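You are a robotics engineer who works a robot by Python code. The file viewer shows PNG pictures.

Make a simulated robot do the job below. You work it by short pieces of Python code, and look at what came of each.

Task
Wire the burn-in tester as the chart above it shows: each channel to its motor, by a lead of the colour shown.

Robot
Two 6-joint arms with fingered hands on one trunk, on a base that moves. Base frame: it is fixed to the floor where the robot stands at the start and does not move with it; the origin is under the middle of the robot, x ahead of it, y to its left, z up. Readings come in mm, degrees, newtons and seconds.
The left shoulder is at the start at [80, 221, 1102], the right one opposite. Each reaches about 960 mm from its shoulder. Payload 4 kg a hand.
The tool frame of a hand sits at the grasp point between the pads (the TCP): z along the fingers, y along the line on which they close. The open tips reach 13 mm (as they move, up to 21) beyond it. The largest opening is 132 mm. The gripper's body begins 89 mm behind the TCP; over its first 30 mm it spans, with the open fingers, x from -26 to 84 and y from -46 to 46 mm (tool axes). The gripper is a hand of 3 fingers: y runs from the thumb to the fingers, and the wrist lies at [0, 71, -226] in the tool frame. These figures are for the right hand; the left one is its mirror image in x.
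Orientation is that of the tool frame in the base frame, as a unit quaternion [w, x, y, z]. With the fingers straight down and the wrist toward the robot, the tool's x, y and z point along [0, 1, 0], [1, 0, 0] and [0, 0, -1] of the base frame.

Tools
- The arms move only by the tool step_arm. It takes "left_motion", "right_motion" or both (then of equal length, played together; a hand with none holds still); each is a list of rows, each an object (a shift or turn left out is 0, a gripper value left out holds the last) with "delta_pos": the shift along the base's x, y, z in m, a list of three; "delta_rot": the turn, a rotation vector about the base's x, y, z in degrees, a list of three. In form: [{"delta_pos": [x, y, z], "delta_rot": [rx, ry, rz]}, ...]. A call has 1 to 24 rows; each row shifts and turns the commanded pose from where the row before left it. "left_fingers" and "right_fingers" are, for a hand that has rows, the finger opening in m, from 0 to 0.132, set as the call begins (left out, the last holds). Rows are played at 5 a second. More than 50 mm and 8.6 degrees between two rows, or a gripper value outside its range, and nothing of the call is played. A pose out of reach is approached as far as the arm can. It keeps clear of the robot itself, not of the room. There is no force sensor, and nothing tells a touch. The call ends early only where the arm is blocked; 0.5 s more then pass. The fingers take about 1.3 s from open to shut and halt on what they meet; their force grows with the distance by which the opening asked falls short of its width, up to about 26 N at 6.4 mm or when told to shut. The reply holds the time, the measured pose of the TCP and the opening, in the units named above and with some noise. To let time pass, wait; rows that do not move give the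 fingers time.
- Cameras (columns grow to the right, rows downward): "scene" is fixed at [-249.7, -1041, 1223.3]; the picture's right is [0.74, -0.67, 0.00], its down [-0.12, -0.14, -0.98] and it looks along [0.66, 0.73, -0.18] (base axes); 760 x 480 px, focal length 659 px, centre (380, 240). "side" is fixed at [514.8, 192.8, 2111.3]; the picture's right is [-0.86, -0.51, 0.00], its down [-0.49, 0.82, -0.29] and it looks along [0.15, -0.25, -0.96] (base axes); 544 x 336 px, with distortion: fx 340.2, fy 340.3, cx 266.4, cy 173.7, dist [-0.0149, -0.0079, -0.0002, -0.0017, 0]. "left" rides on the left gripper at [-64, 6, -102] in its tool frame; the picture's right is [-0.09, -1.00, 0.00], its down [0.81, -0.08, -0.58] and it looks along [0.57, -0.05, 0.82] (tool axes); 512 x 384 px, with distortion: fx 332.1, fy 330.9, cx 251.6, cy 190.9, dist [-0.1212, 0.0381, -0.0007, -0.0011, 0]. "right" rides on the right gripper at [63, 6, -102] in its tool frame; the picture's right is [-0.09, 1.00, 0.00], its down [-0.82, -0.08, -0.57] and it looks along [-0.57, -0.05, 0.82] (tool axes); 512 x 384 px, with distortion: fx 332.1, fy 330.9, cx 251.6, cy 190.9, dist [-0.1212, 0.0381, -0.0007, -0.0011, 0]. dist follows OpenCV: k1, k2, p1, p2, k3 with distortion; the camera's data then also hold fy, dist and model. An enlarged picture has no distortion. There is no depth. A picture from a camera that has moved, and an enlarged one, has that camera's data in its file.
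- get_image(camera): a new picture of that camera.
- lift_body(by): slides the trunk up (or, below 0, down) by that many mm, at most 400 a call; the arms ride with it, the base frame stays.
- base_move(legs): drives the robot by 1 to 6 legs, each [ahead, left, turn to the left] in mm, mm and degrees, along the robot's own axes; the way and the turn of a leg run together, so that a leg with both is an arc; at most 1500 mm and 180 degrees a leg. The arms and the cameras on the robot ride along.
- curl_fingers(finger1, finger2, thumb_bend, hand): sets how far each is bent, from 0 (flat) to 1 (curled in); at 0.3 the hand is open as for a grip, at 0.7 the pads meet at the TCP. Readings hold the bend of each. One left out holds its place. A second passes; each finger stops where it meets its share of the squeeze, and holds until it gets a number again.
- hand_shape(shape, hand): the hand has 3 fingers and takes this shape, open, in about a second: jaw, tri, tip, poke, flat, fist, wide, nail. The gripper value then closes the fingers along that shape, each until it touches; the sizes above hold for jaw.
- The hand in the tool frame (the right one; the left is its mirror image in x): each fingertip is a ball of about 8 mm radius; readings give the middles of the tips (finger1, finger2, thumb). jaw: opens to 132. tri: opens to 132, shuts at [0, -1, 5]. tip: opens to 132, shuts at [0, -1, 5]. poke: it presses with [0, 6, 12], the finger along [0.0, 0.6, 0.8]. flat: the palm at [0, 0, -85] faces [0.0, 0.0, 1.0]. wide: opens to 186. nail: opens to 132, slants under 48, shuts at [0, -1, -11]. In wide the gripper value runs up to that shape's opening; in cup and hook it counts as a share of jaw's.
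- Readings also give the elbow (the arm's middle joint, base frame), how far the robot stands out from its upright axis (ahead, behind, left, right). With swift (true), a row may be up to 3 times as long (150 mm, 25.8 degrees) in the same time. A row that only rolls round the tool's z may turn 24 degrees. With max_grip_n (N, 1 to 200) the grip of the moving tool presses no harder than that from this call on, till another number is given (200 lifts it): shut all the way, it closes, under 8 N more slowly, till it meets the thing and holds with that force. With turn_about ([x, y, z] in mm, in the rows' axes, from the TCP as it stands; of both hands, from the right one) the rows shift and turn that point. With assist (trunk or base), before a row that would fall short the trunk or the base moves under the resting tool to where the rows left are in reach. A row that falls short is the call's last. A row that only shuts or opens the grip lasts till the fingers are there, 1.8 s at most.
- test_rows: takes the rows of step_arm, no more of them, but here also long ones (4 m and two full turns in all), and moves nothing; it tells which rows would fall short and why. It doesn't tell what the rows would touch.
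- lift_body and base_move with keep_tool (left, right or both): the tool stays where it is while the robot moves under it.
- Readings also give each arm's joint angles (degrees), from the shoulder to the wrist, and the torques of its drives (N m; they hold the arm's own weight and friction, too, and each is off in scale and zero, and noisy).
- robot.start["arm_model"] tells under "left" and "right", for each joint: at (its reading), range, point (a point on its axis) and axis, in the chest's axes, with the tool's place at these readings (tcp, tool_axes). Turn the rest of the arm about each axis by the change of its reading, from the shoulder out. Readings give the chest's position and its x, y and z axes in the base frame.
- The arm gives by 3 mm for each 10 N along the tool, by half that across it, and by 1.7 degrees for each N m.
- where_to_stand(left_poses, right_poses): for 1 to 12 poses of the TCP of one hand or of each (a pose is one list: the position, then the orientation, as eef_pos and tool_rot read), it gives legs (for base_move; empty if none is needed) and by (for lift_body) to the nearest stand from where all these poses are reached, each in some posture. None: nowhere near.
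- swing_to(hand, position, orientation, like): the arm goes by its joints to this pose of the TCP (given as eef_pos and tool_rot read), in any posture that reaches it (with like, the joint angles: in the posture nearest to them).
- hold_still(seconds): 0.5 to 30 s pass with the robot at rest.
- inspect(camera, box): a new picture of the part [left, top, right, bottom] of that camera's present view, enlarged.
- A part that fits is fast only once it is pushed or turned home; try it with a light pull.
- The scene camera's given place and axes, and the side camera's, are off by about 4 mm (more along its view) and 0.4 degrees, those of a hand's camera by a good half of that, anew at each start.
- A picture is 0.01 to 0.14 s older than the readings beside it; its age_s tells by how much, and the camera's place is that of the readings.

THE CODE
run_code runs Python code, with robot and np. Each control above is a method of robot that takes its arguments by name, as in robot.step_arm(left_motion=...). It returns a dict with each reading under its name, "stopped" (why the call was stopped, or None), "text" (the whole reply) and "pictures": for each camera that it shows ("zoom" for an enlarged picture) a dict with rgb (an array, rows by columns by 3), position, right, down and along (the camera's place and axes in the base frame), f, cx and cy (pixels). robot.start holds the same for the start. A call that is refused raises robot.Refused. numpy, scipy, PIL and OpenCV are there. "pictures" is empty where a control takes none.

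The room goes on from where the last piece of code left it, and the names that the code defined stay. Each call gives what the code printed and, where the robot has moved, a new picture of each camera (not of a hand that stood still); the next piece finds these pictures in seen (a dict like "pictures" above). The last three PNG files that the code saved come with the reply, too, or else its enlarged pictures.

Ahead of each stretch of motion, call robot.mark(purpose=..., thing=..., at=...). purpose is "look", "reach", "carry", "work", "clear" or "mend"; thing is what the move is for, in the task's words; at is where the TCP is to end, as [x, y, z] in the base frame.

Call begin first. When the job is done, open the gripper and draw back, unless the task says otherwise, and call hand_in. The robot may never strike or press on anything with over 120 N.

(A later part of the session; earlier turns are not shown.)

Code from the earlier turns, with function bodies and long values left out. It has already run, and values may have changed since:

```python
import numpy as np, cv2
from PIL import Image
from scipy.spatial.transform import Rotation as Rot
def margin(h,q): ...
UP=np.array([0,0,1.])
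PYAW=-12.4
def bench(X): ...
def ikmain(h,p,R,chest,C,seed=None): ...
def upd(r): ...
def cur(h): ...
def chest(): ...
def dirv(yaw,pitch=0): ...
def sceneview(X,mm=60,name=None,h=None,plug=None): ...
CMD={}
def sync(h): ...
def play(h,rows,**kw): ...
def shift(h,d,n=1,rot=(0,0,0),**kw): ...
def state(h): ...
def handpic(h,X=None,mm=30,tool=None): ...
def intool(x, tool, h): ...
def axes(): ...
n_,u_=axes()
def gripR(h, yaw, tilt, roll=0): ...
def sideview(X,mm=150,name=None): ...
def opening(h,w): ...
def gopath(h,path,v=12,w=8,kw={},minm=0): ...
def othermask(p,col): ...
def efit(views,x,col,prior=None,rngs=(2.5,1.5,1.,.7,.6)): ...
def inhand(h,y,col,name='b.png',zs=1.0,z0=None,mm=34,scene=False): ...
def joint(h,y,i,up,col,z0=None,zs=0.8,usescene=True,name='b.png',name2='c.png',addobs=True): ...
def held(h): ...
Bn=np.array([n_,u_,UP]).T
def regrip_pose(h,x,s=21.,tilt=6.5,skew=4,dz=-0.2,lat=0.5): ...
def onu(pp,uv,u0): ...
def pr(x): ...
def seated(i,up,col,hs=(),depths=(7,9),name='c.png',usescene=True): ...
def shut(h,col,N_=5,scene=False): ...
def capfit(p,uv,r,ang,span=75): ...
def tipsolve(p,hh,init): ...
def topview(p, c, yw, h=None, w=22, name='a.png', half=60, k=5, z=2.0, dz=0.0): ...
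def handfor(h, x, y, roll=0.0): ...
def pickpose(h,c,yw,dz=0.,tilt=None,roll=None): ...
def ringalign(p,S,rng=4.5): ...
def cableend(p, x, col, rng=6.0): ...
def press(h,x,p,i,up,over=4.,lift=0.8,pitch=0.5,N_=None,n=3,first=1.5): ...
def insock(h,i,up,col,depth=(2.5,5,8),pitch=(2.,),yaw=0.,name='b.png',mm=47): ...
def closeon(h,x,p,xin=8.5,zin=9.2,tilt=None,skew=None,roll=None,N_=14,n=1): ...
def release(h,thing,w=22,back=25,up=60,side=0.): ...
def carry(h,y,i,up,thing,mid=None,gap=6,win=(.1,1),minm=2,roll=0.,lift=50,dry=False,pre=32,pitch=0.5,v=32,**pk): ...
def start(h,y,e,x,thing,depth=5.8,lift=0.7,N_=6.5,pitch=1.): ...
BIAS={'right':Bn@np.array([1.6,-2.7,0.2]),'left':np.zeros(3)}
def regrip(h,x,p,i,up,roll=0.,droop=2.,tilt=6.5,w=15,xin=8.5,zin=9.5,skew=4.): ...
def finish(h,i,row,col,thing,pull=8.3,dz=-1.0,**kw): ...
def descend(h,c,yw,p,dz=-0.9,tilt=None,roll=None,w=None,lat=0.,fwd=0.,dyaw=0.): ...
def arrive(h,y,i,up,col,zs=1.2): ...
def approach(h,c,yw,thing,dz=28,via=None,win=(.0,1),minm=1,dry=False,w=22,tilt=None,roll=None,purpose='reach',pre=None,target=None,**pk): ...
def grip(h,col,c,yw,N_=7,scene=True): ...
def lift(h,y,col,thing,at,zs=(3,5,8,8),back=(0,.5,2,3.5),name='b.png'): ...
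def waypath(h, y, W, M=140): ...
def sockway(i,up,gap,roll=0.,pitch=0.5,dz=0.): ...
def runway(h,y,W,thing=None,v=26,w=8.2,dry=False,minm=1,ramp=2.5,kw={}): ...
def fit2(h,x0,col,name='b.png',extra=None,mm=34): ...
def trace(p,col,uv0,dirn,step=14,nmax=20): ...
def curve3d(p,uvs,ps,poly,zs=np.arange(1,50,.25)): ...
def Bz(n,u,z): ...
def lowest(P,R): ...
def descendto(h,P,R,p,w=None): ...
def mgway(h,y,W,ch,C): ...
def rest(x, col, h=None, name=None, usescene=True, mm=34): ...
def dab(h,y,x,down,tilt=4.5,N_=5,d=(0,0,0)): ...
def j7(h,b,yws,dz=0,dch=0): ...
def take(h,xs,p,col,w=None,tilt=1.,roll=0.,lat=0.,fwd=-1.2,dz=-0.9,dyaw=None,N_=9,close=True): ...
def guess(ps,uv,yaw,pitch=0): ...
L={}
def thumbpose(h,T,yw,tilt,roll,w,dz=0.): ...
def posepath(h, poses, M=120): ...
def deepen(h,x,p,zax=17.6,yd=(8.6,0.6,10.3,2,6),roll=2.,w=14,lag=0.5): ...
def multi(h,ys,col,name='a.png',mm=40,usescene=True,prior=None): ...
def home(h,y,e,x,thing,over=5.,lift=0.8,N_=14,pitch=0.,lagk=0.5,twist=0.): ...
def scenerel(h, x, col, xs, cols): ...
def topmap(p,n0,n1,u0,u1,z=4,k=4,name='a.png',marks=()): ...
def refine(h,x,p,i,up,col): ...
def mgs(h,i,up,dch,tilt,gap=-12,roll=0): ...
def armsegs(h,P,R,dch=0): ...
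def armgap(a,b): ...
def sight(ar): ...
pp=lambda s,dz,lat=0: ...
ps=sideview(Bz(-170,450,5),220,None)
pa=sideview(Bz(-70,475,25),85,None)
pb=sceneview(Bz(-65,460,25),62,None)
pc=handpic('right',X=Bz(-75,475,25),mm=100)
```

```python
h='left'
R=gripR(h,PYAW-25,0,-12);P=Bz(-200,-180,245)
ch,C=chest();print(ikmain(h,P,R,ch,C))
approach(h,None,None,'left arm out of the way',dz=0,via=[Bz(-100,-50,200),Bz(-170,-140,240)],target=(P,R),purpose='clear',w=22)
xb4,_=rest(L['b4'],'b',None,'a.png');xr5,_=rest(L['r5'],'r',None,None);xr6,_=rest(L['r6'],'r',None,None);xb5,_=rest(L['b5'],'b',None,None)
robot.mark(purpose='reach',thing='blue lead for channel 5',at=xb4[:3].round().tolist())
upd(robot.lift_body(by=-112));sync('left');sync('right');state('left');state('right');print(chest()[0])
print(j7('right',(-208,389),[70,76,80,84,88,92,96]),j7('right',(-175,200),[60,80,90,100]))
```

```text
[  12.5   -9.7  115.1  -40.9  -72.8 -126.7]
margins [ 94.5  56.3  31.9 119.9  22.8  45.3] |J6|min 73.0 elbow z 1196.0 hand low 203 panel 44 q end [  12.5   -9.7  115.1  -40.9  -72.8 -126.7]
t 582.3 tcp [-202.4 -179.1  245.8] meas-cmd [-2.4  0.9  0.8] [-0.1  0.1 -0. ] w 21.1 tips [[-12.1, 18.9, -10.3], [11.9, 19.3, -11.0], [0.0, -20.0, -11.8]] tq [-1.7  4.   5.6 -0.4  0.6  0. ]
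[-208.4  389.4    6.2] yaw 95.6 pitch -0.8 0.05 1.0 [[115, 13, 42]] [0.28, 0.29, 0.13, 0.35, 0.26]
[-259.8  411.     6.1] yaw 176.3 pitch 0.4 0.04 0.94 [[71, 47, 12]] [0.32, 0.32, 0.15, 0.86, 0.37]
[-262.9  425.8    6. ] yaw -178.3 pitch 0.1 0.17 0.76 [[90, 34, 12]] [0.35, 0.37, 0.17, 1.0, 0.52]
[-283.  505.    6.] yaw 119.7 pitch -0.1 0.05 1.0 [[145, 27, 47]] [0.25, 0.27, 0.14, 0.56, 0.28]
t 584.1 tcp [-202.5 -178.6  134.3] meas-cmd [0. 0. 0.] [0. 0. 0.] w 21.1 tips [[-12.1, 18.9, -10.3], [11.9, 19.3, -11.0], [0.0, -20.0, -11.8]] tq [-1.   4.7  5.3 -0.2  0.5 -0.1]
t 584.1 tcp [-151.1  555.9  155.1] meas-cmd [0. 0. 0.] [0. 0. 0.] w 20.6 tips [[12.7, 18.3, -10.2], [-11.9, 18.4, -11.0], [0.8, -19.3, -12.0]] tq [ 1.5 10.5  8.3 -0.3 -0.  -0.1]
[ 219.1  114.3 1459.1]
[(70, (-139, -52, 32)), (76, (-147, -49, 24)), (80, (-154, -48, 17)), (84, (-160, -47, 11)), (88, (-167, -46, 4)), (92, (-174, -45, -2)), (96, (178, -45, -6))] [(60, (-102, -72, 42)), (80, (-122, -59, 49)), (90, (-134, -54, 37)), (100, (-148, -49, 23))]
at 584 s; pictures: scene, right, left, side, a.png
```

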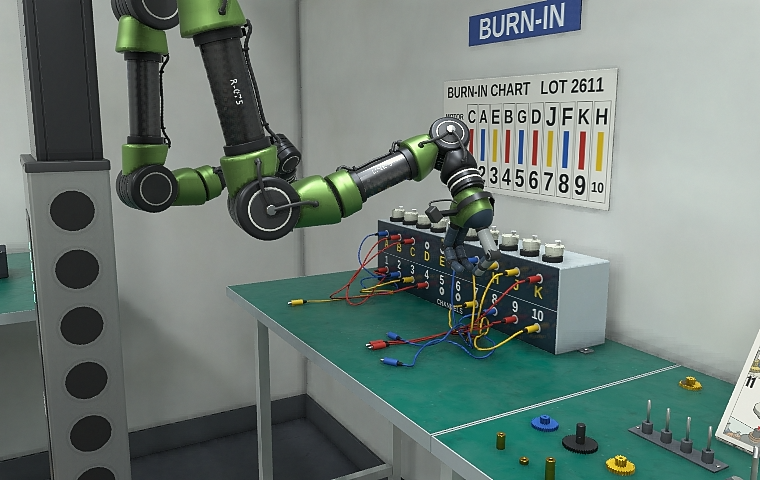

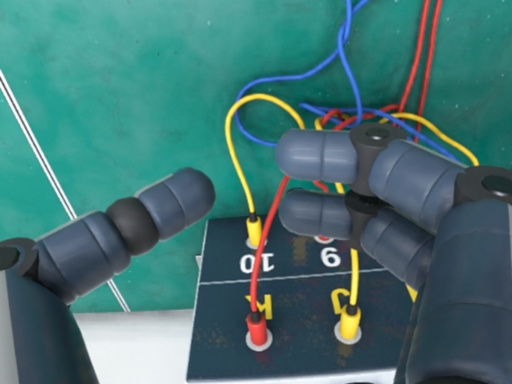

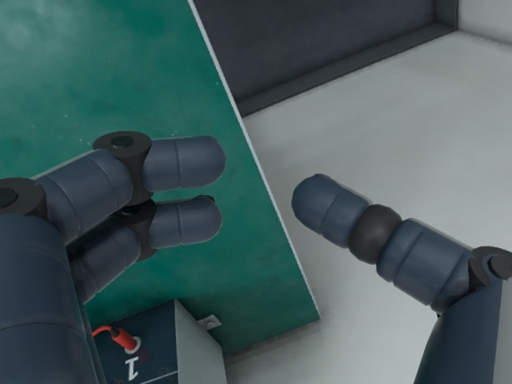

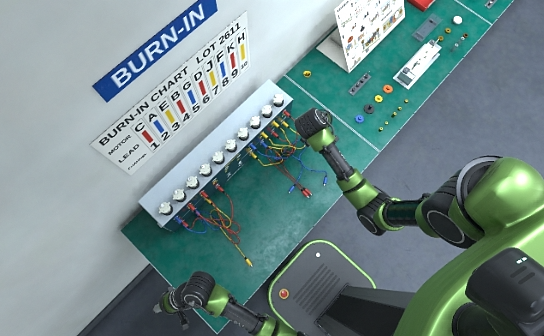

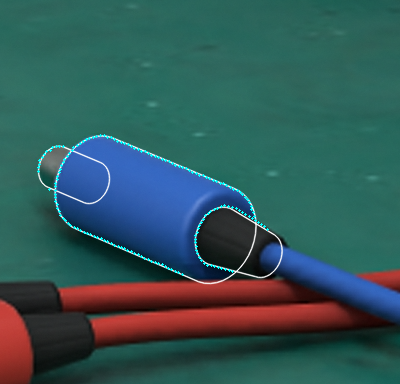

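```python
h='right';ch,C=chest()
for dz in (28,0):
    for tl,rl in ((1,1),(3,1),(-1,1),(1,-2),(1,3)):
        print(dz,tl,rl,[int(margin(h,ikmain(h,*pickpose(h,xb4[:3]+s*dirv(xb4[3]),PYAW+yw,dz,tl,rl),ch,C))) for yw in (84,87,90) for s in (2,13)])
c=xb4[:3]+12*dirv(xb4[3])
approach(h,c,PYAW+84,'blue lead for channel 5',dz=28,via=[Bz(-215,500,160),Bz(-212,395,120),Bz(-211,385,70)],tilt=1,roll=1,w=20,dry=True,win=(0.05,.95))
```

```text
28 1 1 [10, 13, 5, 8, 1, 3]
28 3 1 [8, 11, 3, 6, 0, 1]
28 -1 1 [11, 14, 7, 10, 2, 5]
28 1 -2 [12, 14, 7, 10, 1, 4]
28 1 3 [9, 11, 4, 7, 0, 3]
0 1 1 [11, 14, 6, 9, 1, 4]
0 3 1 [9, 12, 4, 7, 0, 2]
0 -1 1 [13, 16, 8, 11, 3, 6]
0 1 -2 [13, 16, 8, 11, 2, 5]
0 1 3 [10, 12, 5, 8, 0, 3]
margins [ 96.2  50.8  29.4 124.5  15.4  12.8] |J6|min 53.0 elbow z 1082.0 hand low 62 panel 132 q end [ -10.6  -14.5  105.2  -12.   -53.4 -159.2]
[[-151.0, 556.0, 158.0], [-177.0, 524.0, 153.0], [-194.0, 489.0, 143.0], [-204.0, 456.0, 128.0], [-209.0, 428.0, 110.0], [-211.0, 407.0, 90.0], [-211.0, 393.0, 69.0], [-211.0, 386.0, 48.0], [-211.0, 385.0, 28.0]] 13
at 584 s; pictures: none, as the robot has not moved
```

```python
approach(h,c,PYAW+86,'blue lead for channel 5',dz=28,via=[Bz(-215,500,160),Bz(-212,395,120),Bz(-211,385,70)],tilt=1,roll=1,w=20,win=(0.05,.95))
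xs,p=rest(xb4,'b',h,'a.png')
topview(p['full'],xs[:3]+12*dirv(xs[3]),PYAW+86,h,w=20,name='b.png');
xr5h,_=rest(xr5,'r',h,'c.png',usescene=False)
```

```text
margins [ 96.6  50.7  29.5 124.6  15.4   9.7] |J6|min 53.0 elbow z 1082.0 hand low 62 panel 132 q end [ -10.2  -14.5  105.2  -10.2  -52.9 -162.3]
t 587.3 tcp [-210.2  383.1   26.7] meas-cmd [ 0.2 -1.6  0.9] [-0.1 -0.1  0.1] w 20.6 tips [[12.7, 18.3, -10.2], [-11.9, 18.4, -11.0], [0.8, -19.3, -12.0]] tq [ 1.3  3.7  8.3 -0.1  0.4 -0.1]
[-205.7  388.3    6.3] yaw 96.3 pitch -1.4 0.05 0.98 [[146, 24, 61]] [0.05, 0.11, 0.19, 0.2, 0.66]
[-208.5  389.5    6.2] yaw 95.5 pitch -0.9 0.05 1.0 [[116, 11, 41]] [0.28, 0.3, 0.13, 0.36, 0.27]
[-256.3  409.9    6.5] yaw 174.8 pitch -2.7 0.04 0.96 [[156, 27, 57]] [0.07, 0.08, 0.19, 0.23, 0.65]
at 587 s; pictures: scene, right, side, a.png, b.png, c.png
```

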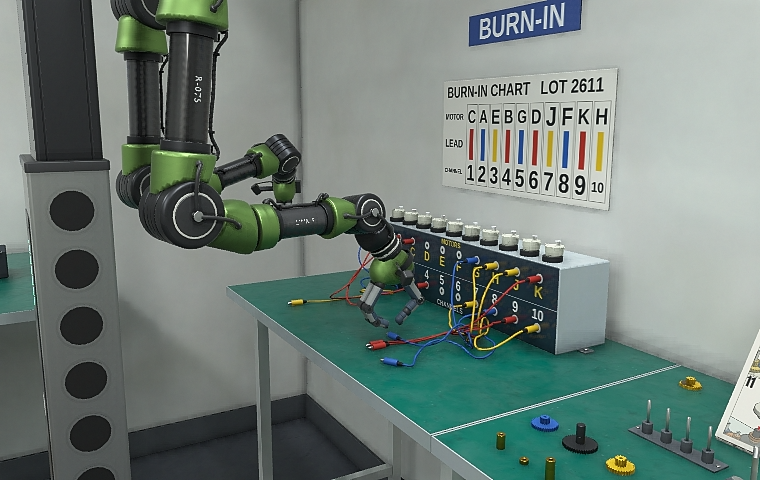

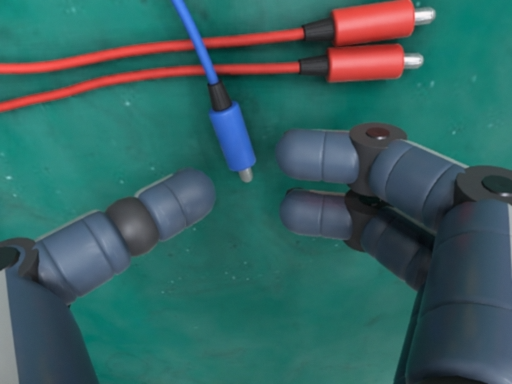

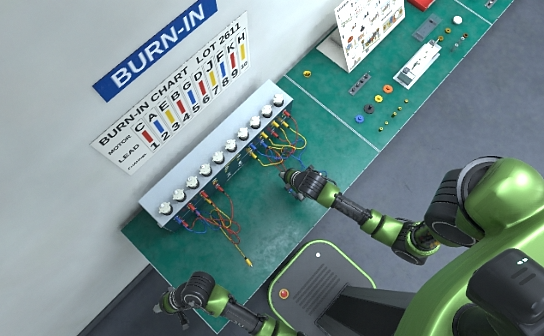

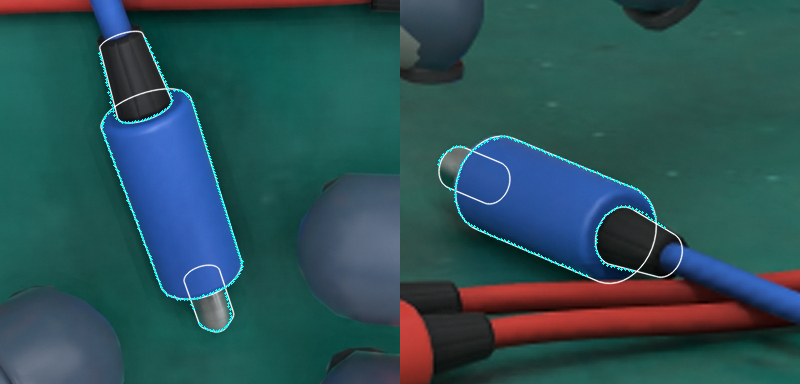

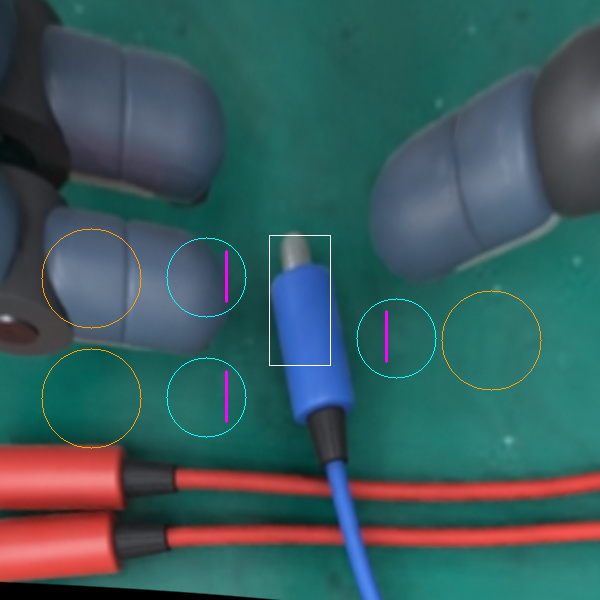

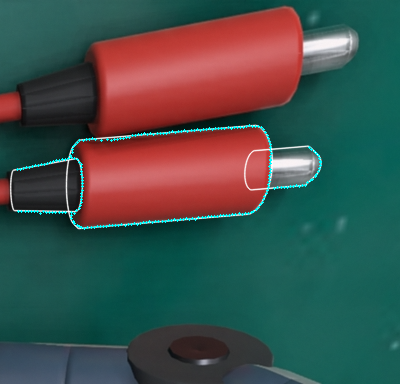

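```python
d=dirv(xs[3]);Pt,Rt=p['tool'];Pc,Rc=cur(h);CMD[h]=(np.r_[Pt[:2],(Pt[2]+Pc[2])/2],Rt)
rt=np.cross(dirv(PYAW+86),UP)
pp=lambda s,dz,yw=87,lat=0.5:pickpose(h,xs[:3]+s*dirv(PYAW+90)+lat*rt,PYAW+yw,dz,0.5,1)
path=posepath(h,[pp(13,14),pp(13,4),pp(10.5,0.3),pp(5,-0.3),pp(1.2,-0.9)])
gopath(h,path,v=8,kw=opening(h,20))
x2,p=rest(xs,'b',h,'a.png',usescene=False);y0=intool(x2,p['tool'],h);print(y0)
sceneview(x2[:3]+Bn@np.array([-15,10,0]),50,'c.png');
```

```text
margins [ 96.3  51.7  42.4 153.2  62.7   7.2] |J6|min 48.0 elbow z 1085.0 hand low 34 panel 137 q end [  -8.4  -13.4   99.5   -9.1  -48.1 -164.8]
t 589.1 tcp [-204.8  394.9   -2.6] meas-cmd [1.2 0.5 0.6] [ 0.  -0.1 -0.1] w 20.4 tips [[12.7, 18.3, -10.2], [-11.9, 18.4, -11.0], [-0.6, -18.0, -13.4]] tq [ 2.6  2.3  6.9 -0.2 -0.2 -0.2]
[-205.2  389.6    6.5] yaw 96.1 pitch -2.7 0.07 0.91 [[137, 20, 57]] [0.05, 0.15, 0.17, 0.19, 0.52]
[ 4.6  1.4 10.   9.  -3.2]
at 589 s; pictures: scene, right, side, a.png, c.png
```

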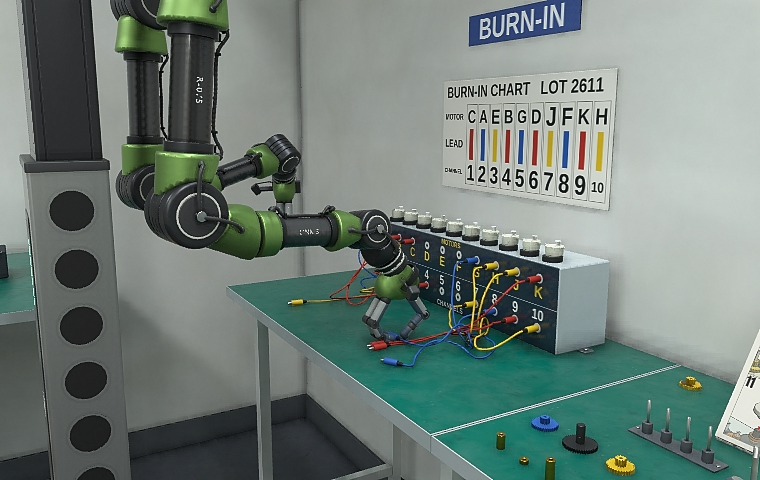

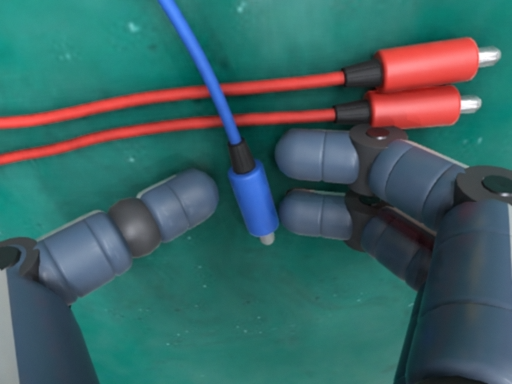

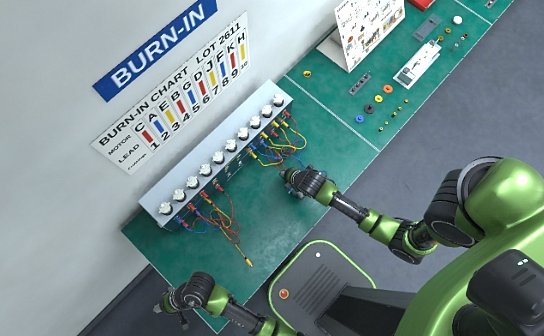

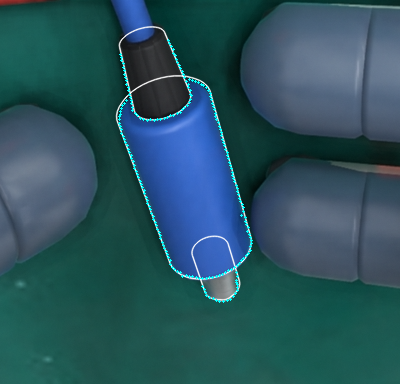

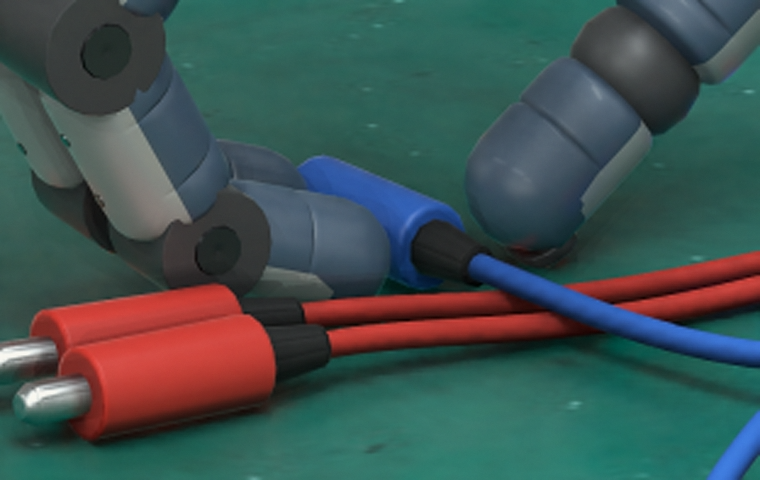

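```python
shift(h,-2.0*dirv(PYAW+88)-0.6*rt,1);state(h)
x2,p=rest(x2,'b',h,None,usescene=False);y0=intool(x2,p['tool'],h);print(y0)
play(h,[{'delta_pos':[0,0,0]}],max_grip_n=7,**opening(h,0));state(h)
y,x,p=multi(h,[[6.5,-0.5,8.8,-3,-2],[6.5,-0.5,8.8,0,-2]],'b',name='a.png',mm=34)
y_,x_,p=inhand(h,y,'b',name='b.png')
```

```text
t 590.2 tcp [-205.9  394.9   -2.2] meas-cmd [ 0.7 -1.4  1. ] [-0.1 -0.2 -0.1] w 19.3 tips [[12.7, 18.3, -10.2], [-11.9, 18.4, -11.0], [0.2, -18.9, -12.5]] tq [ 2.1  1.9  6.9 -0.3 -0.1 -0.2]
[-205.6  388.3    6.5] yaw 96.1 pitch -2.4 0.06 0.97 [[137, 20, 57]] [0.05, 0.15, 0.17, 0.19, 0.5]
[ 6.4  0.9  8.6  9.1 -2.9]
t 591.4 tcp [-205.5  396.2   -3.6] meas-cmd [ 1.1 -0.2 -0.4] [-0.   0.1 -0.1] w 7.4 tips [[11.9, 10.0, -11.2], [-12.5, 13.2, -10.5], [0.2, -10.6, -13.1]] tq [ 1.6  3.6  7.   0.1  0.  -0.1]
[-205.2  386.6    4.5] yaw 87.2 pitch -0.1 0.06 0.98 [[68, 18, 32], [31, 0, 0]] in hand [ 8.3 -0.2  8.1  0.2 -0.6]
in hand [ 8.1 -0.3  8.4  0.2 -1. ] {'med': 0.06, 'inl': 0.97, 'n': [[71, 20, 29]], 'sd': [0.16, 0.43, 0.55, 0.23, 0.66]} world [-205.2  386.9    4.9] pitch -0.5
at 592 s; pictures: scene, right, side, a.png, b.png
```

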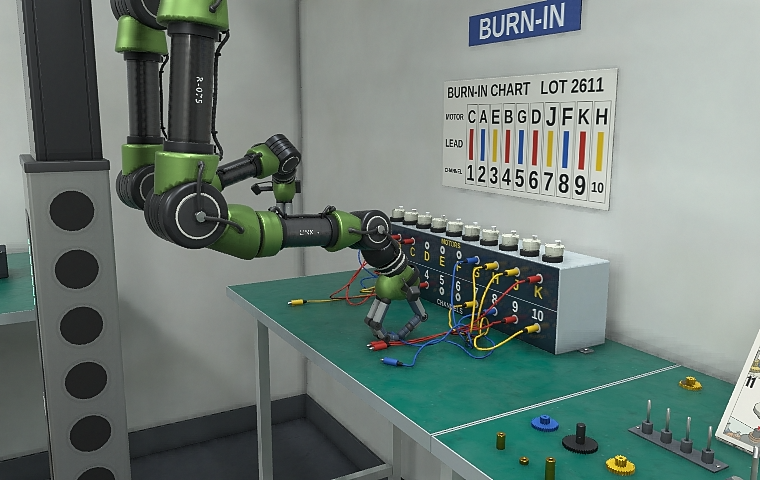

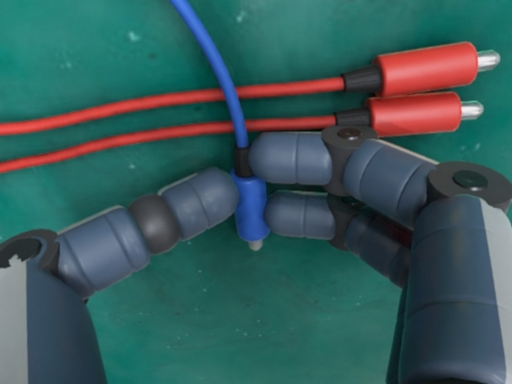

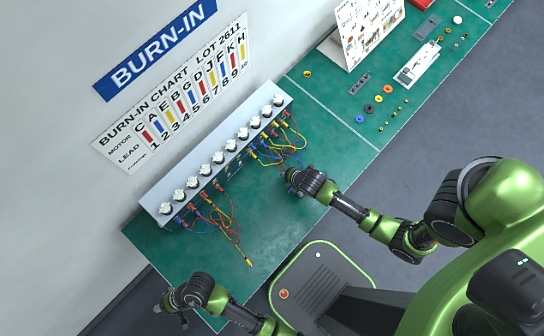

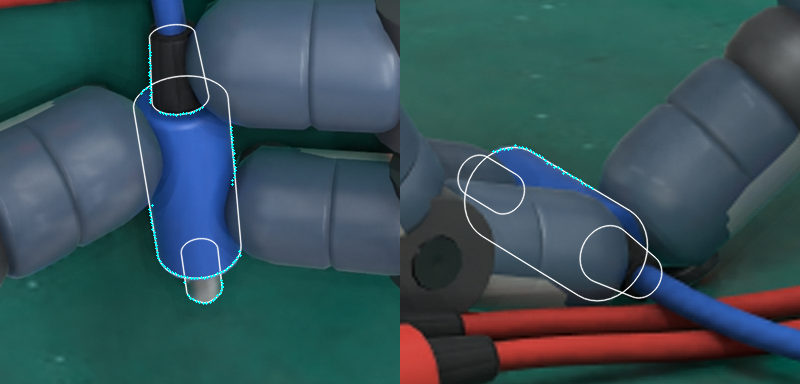

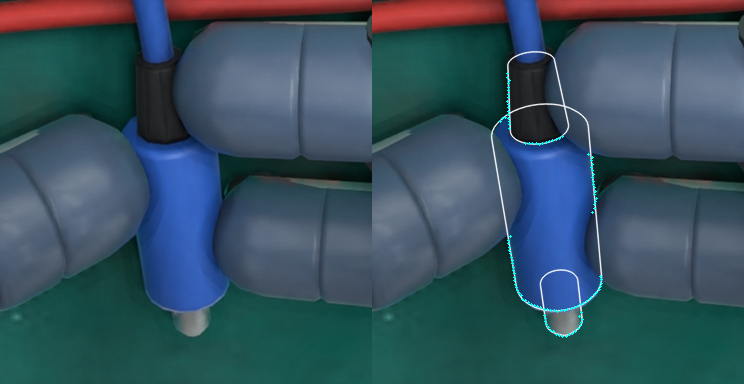

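```python
y=np.array([8.2,-0.3,8.2,0.2,-0.8]);b=bench(x[:3])
W=[[b[0]+0.5,b[1]-8,10,86,0,1],[-203,340,15,86,0,1],[-200,270,16,88,0,1],[-197,208,17,88,0,1]]
runway(h,y,W,'blue lead of motor G to channel 5',v=15,w=6)
y,x,p=inhand(h,y,'b',name='a.png')
sceneview(Bz(-150,400,30),190,'c.png');ps=sideview(Bz(-170,430,5),240,None);topmap(ps,-340,10,200,640,z=4,k=2.2,name='b.png')
```

```text
margins [ 70.5  53.   47.  137.2  56.4  12.4] |J6|min 48.0 elbow z 1084.0 hand low 34 panel 129 q end [ -36.5   -2.    90.1  -26.8  -58.6 -133. ]
t 595.0 tcp [-196.9  215.3    7.1] meas-cmd [ 0.9 -0.8 -1.6] [ 0.2  0.1 -0.2] w 6.5 tips [[11.9, 10.0, -11.2], [-12.5, 13.2, -10.5], [-0.6, -11.2, -13.4]] tq [0.6 8.9 8.7 0.1 0.2 0. ]
held True
in hand [ 8.1 -0.7  7.8 -0.7  0.9] {'med': 0.06, 'inl': 0.95, 'n': [[73, 21, 35]], 'sd': [0.15, 0.41, 0.53, 0.23, 0.67]} world [-196.6  207.2   14.2] pitch 1.8
at 595 s; pictures: scene, right, side, a.png, c.png, b.png
```

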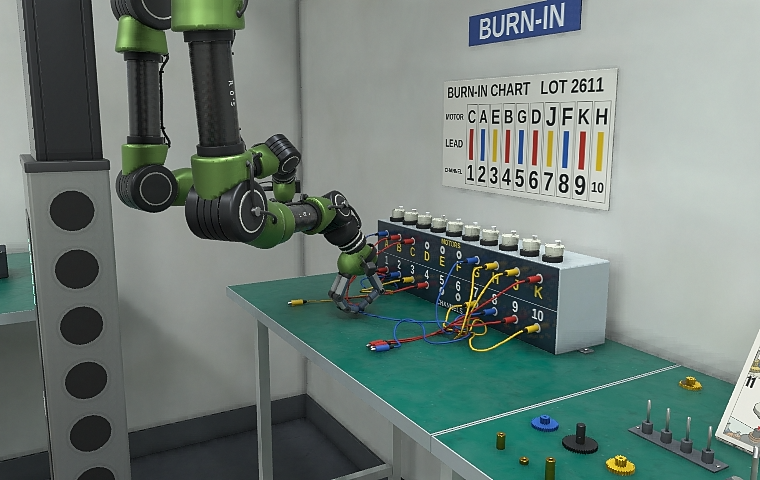

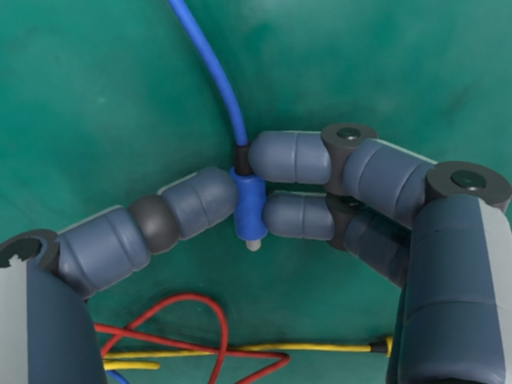

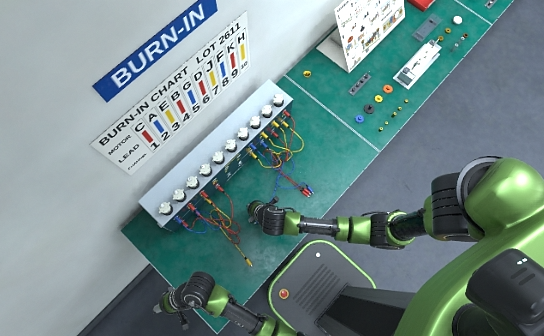

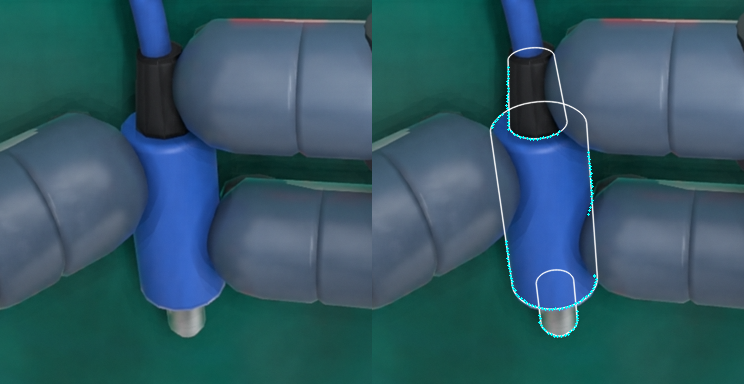

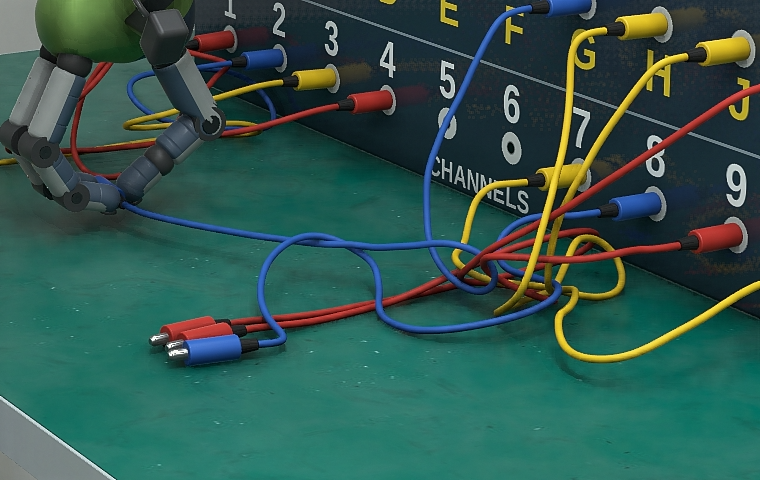

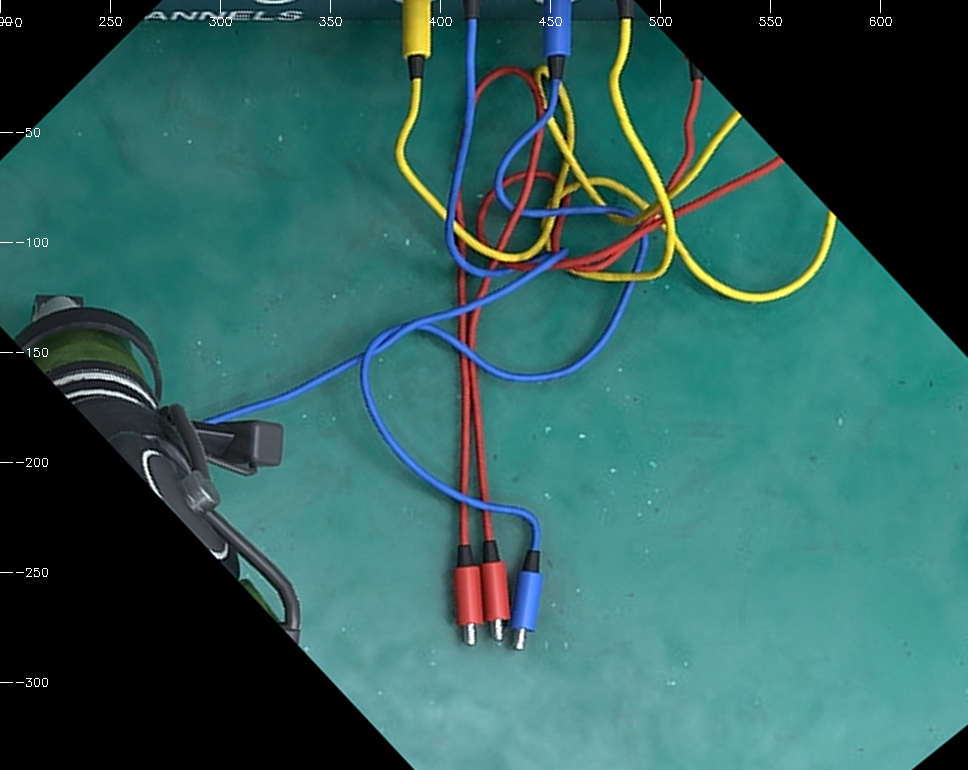

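```python
y=np.array([8.1,-0.7,7.7,-0.9,0.9])
W=[[-165,212,25,68,2,1],[-110,236,37,32,2.5,0.5],sockway(5,0,28,pitch=3,dz=1.5),sockway(5,0,6,pitch=3,dz=0.6)]
W[2][1]+=0.5;W[3][1]+=1.0
runway(h,y,W,'blue lead of motor G to channel 5',v=17,w=7.5)
y,e,p,x=arrive(h,y,5,0,'b')
sceneview(Bz(-120,360,30),170,'c.png');
```

```text
margins [ 70.7  66.8  37.2 124.4  17.7  48.6] |J6|min 59.0 elbow z 1085.0 hand low 45 panel 11 q end [-26.1  36.1  39.2 -36.5 -92.7 -60.1]
t 599.1 tcp [-34.1 251.7  30.6] meas-cmd [ 0.1 -1.4 -0.9] [ 0.4 -0.  -0.1] w 6.6 tips [[11.8, 9.0, -10.8], [-12.5, 13.2, -10.5], [-0.6, -11.2, -13.4]] tq [ 1.3 18.4  8.  -0.3 -0.4 -0. ]
held True
hole r 3.14 40 pose off [0.5 0.9 0.6] ring [9.2, 0.19, -0.2] 104 depth by ring -0.1
hand  in hand [ 9.4 -0.7  6.4  0.7  2.5] tip-socket [-4.5 -1.5 -0.3] yaw 1.7 pitch 4.5 0.05 0.92 [[70, 11, 35]]
joint in hand [ 8.5 -0.6  7.5  0.3  1.1] tip-socket [-5.5 -1.5  0.3] yaw 1.3 pitch 3.1 0.09 0.9 [[68, 11, 35], [24, 9, 15]]
bias [ 0.2 -1.9 -1.3]
at 599 s; pictures: scene, right, side, b.png, c.png
```

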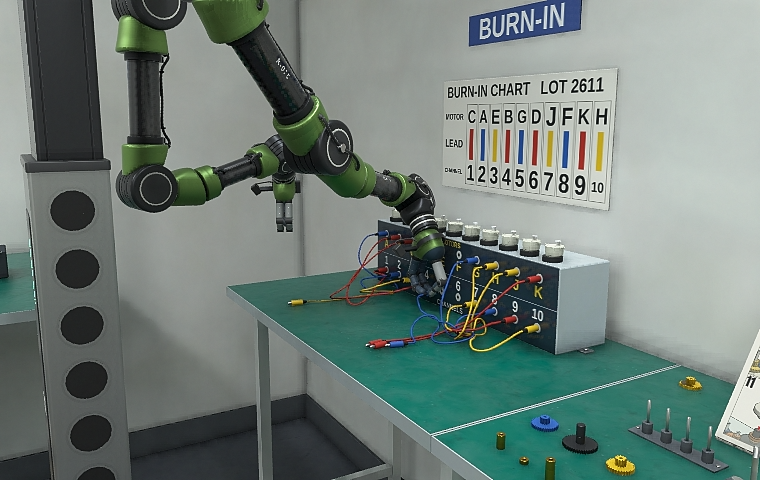

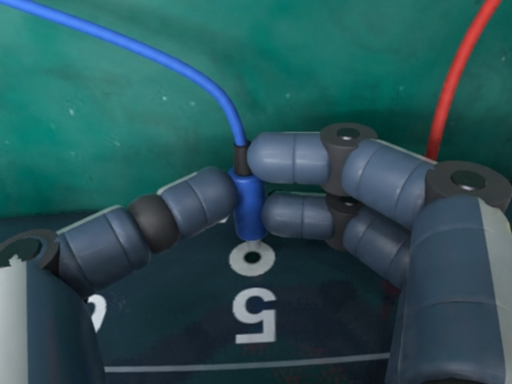

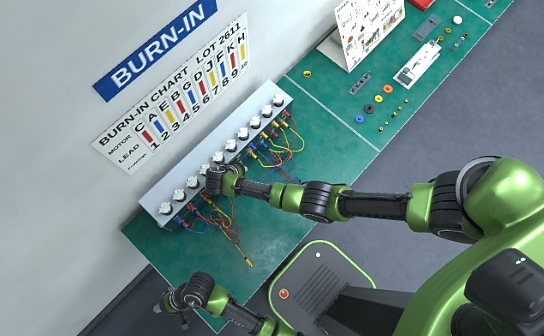

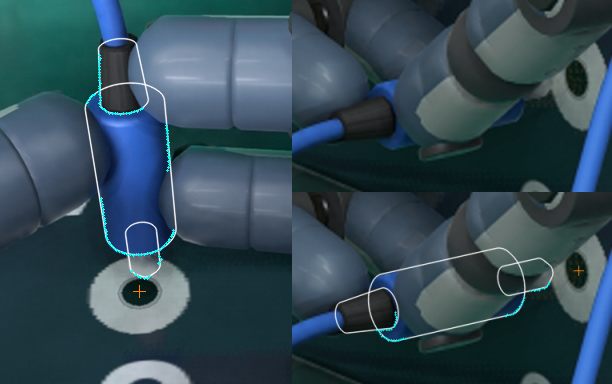

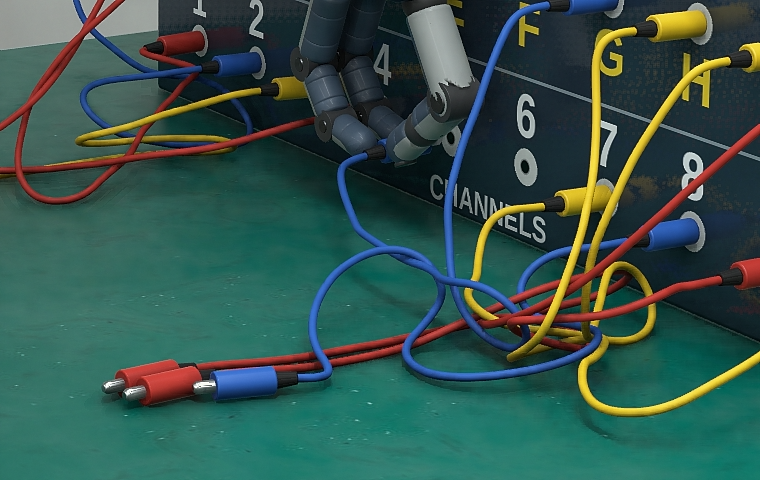

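```python
robot.mark(purpose='work',thing='blue plug into channel 5',at=(cur(h)[0]+12*n_).round().tolist())
rows=[2.8*n_+1.3*u_+0.0*UP, 2.6*n_+0.2*UP, 2.8*n_+0.3*UP, 3.0*n_+1.0*UP, 2.8*n_+1.0*UP]
play(h,[{'delta_pos':list(v/1000)} for v in rows],max_grip_n=8);state(h)
x,e,p=insock(h,5,0,'b',depth=[2.5,5,7],pitch=[2,6])
```

```text
t 600.5 tcp [-23.  254.9  33.6] meas-cmd [-2.7  0.5 -0.4] [ 0.4  0.1 -0. ] w 5.9 tips [[11.8, 9.0, -10.8], [-12.5, 13.2, -10.5], [0.6, -10.8, -13.6]] tq [ 3.5 23.   8.9 -1.2  0.8  0.5]
boot end [-41.1   1.9  -0.5] [0.3, 0.3] -> gap 5.9 yaw 2.6 pitch 0.7
face-socket [-5.6  0.4 -0. ] yaw 2.1 pitch 0.8 in hand [ 6.3 -0.3  5.9  1.2 -0.9] axis over tips [-4.6 -4.7 -7.6] 0.09 0.68 [[44, 0, 32]] ring 14 off [-0.5  2.5 -0.3]
at 601 s; pictures: scene, right, side, b.png
```

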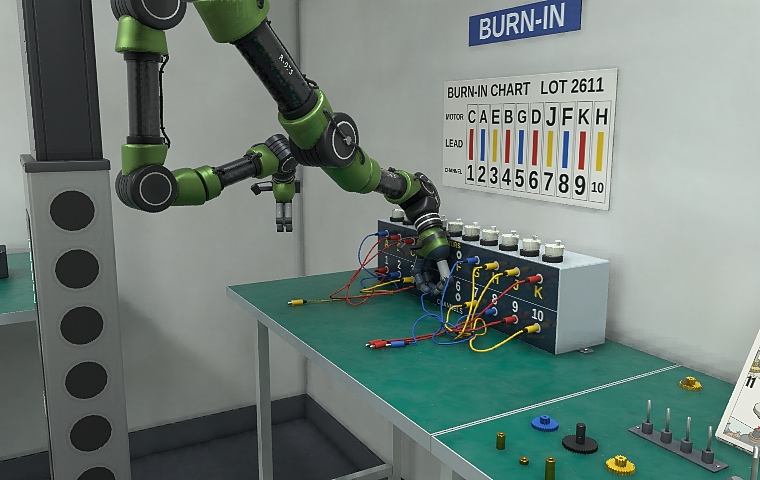

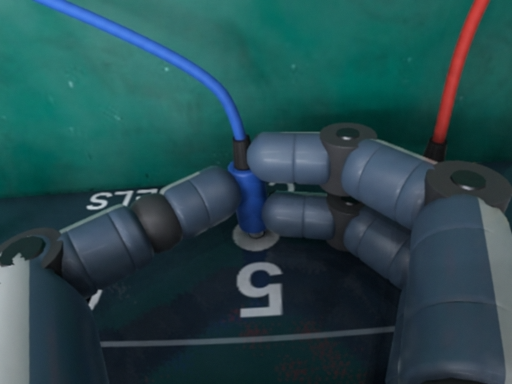

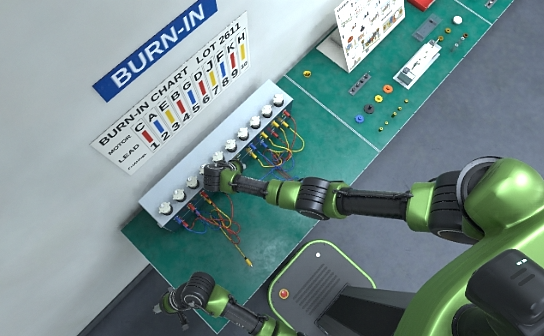

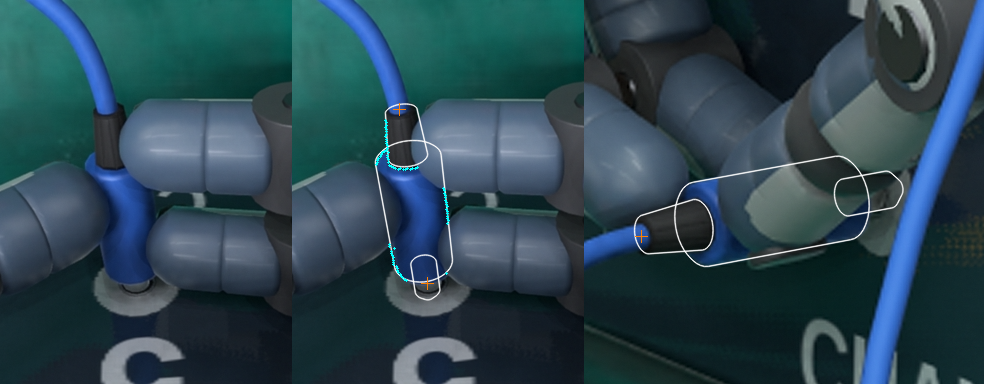

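```python
Q=Rot.from_rotvec(u_*2.5,degrees=True);t=x[:3]+dirv(x[3],x[4])*3-p['tool'][0];dt=t-Q.apply(t)
play(h,[{'delta_pos':list((dt+0.8*n_-0.6*u_+0.3*UP)/1000),'delta_rot':list(u_*2.5)},{'delta_pos':list((2.2*n_+0.5*UP)/1000)}],max_grip_n=9);state(h)
x,e,p=insock(h,5,0,'b',depth=[4,5,7],pitch=[2,5])
```

```text
t 601.4 tcp [-20.7 254.1  31.1] meas-cmd [-3.7  0.3 -3.3] [ 0.   0.7 -0.2] w 4.8 tips [[11.8, 9.0, -10.8], [-11.8, 10.9, -11.1], [0.3, -9.7, -12.7]] tq [ 3.  24.1 10.1 -1.4  1.4  0.8]
boot end [-40.1  -0.4  -2.6] [0.2, 0.2] -> gap 4.9 yaw -0.6 pitch 3.7
face-socket [-4.7 -0.1 -0.3] yaw -0.6 pitch 3.8 in hand [ 5.9 -0.7  5.5 -1.6 -0.2] axis over tips [-5.2 -5.6 -7.2] 0.12 0.66 [[36, 0, 31]] ring 15 off [-0.1  1.9  0.1]
at 601 s; pictures: scene, side, b.png
```

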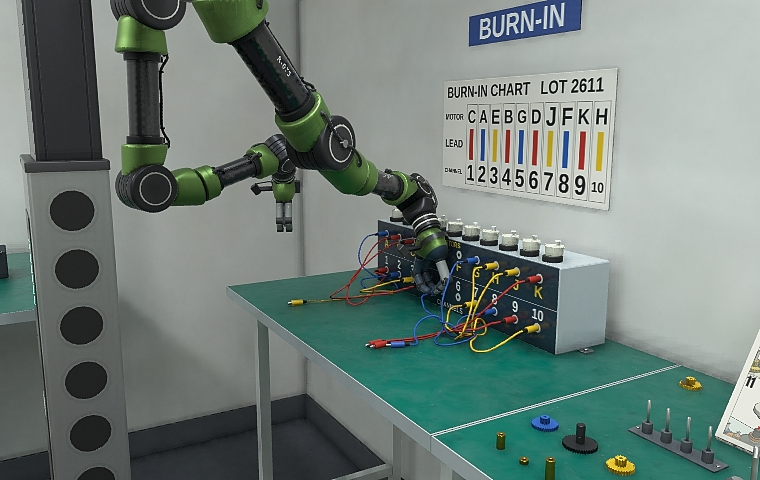

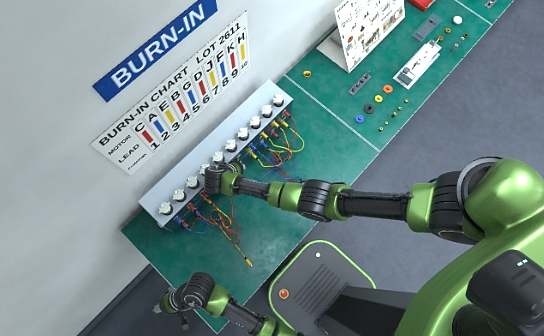

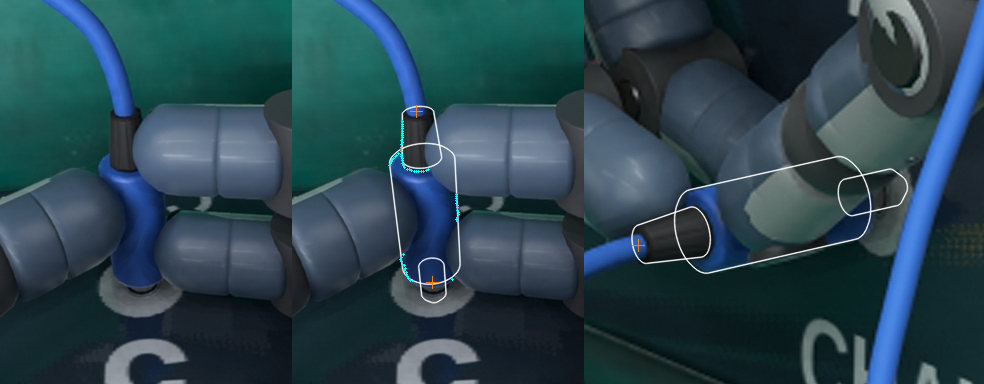

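```python
shift(h,-3.4*n_-2.3*UP,1);state(h)
BIAS[h]=Bn@np.array([0.,-1.2,-0.8])
x2=regrip(h,x,p,5,0,droop=0,tilt=5,w=17,xin=8.8,zin=10,skew=2)
x,e,p=insock(h,5,0,'b',depth=[3,4.5],pitch=[3,7])
```

```text
t 601.9 tcp [-20.6 254.1  30.6] meas-cmd [-0.2  0.3 -1.5] [ 0.1  0.3 -0. ] w 4.8 tips [[11.8, 9.0, -10.8], [-11.8, 10.9, -11.1], [0.3, -9.7, -12.7]] tq [ 1.8 19.8  8.4 -0.7  0.5  0.3]
margins [ 80.2  86.9  35.4 124.6  24.9 114. ] |J6|min 89.0 elbow z 1167.0 hand low 64 panel 2 q end [-26.8  33.   43.3 -39.4 -89.5 -56.4]
t 602.8 tcp [-22.  252.9  26.1] meas-cmd [ 1.1 -0.6 -0.9] [0.5 0.  0.1] w 17.3 tips [[11.4, 16.6, -11.4], [-11.9, 16.7, -10.2], [-0.3, -17.9, -12.9]] tq [ 0.8 17.7  7.7 -0.4 -0.3  0.1]
boot end [-40.    1.6  -2.6] [0.3, 0.3] -> gap 4.8 yaw 2.3 pitch 3.7
face-socket [-4.4 -0.  -0.3] yaw 2.0 pitch 3.7 in hand [ 8.1 -1.2 11.2  0.5 -4.9] axis over tips [ 1.5  0.7 -1. ] 0.13 0.72 [[118, 0, 56]] ring 20 off [-0.   1.1  0. ]
at 603 s; pictures: scene, right, side, b.png
```

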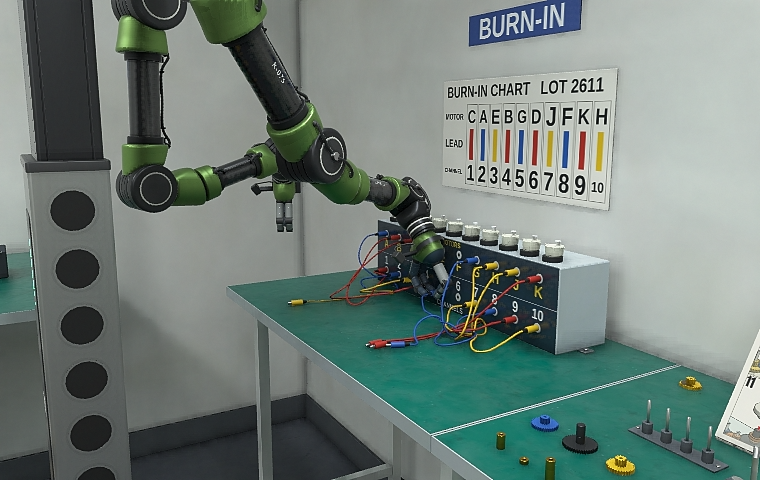

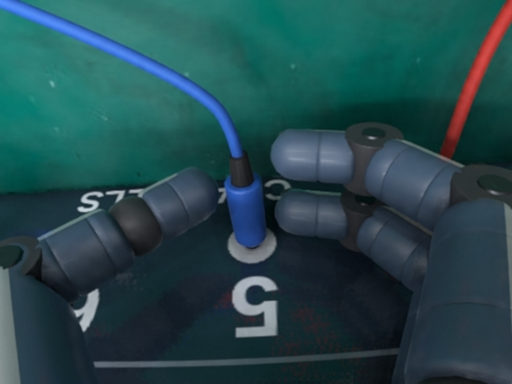

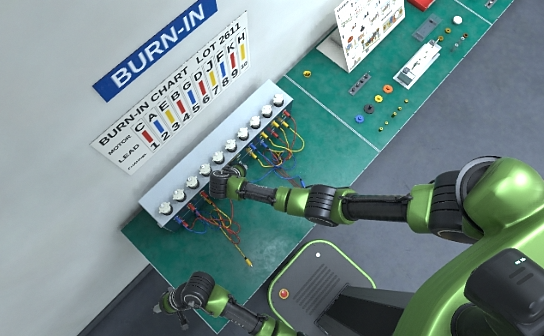

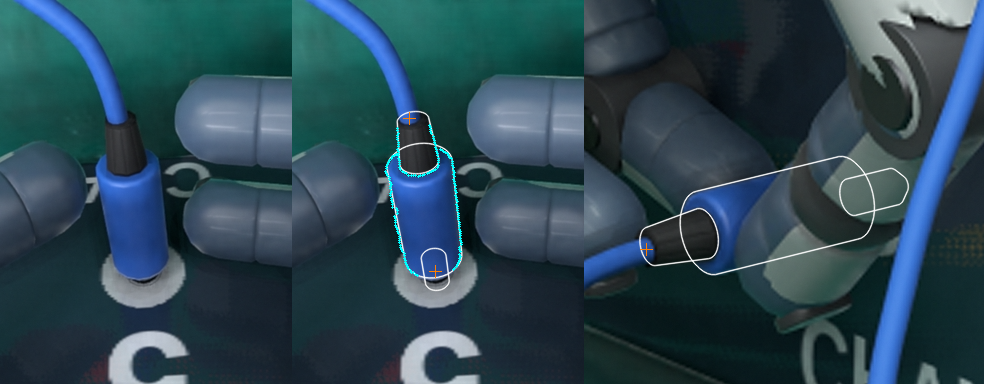

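```python
closeon(h,x,p,xin=9.2,zin=9.8)
x,e,p=insock(h,5,0,'b',depth=[4,5],pitch=[2,5],name=None)
robot.mark(purpose='work',thing='blue plug into channel 5',at=(cur(h)[0]+4.8*n_).round().tolist())
press(h,x,p,5,0,over=6.0,lift=0.9,pitch=0.3,first=0.8)
x,e,p=insock(h,5,0,'b',depth=[6,8,9],pitch=[0,2])
```

```text
shift [-1.3  0.8  1.2] [-0. -0. -0.]
t 603.8 tcp [-24.1 254.2  26.9] meas-cmd [ 0.3 -0.1 -1.3] [0.5 0.1 0.2] w 7.9 tips [[11.6, 9.3, -12.1], [-12.2, 13.0, -10.8], [0.1, -14.7, -11.4]] tq [ 1.4 16.5  7.3 -0.4 -0.6 -0.1]
boot end [-40.1   2.3  -2.5] [0.2, 0.2] -> gap 4.9 yaw 3.3 pitch 3.6
face-socket [-4.4  0.4 -0.3] yaw 2.4 pitch 3.7 in hand [10.3 -1.3  9.3  0.8 -4.9] axis over tips [-0.9 -1.6 -1.2] 0.13 0.75 [[79, 0, 45]] ring 18 off [0.3 2.5 0.5]
t 605.1 tcp [-19.4 254.4  28.4] meas-cmd [-4.8  1.4 -2.3] [ 0.   0.3 -0.2] w 6.9 tips [[11.6, 9.3, -12.1], [-12.1, 11.7, -10.8], [-0.2, -12.3, -12.9]] tq [ 3.4 25.3 11.5 -1.6  2.   1. ]
boot end [-35.8  -0.4   0.1] [0.4, 0.4] -> gap 0.5 yaw -0.7 pitch -0.2
face-socket [-0.3 -0.4  0.1] yaw -0.4 pitch 0.1 in hand [ 8.8 -0.3 10.7  0.8 -4.9] axis over tips [ 0.3 -0.4 -1.5] 0.12 0.61 [[49, 0, 33]] ring 15 off [-0.2  1.3 -0. ]
at 605 s; pictures: scene, right, side, b.png
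```

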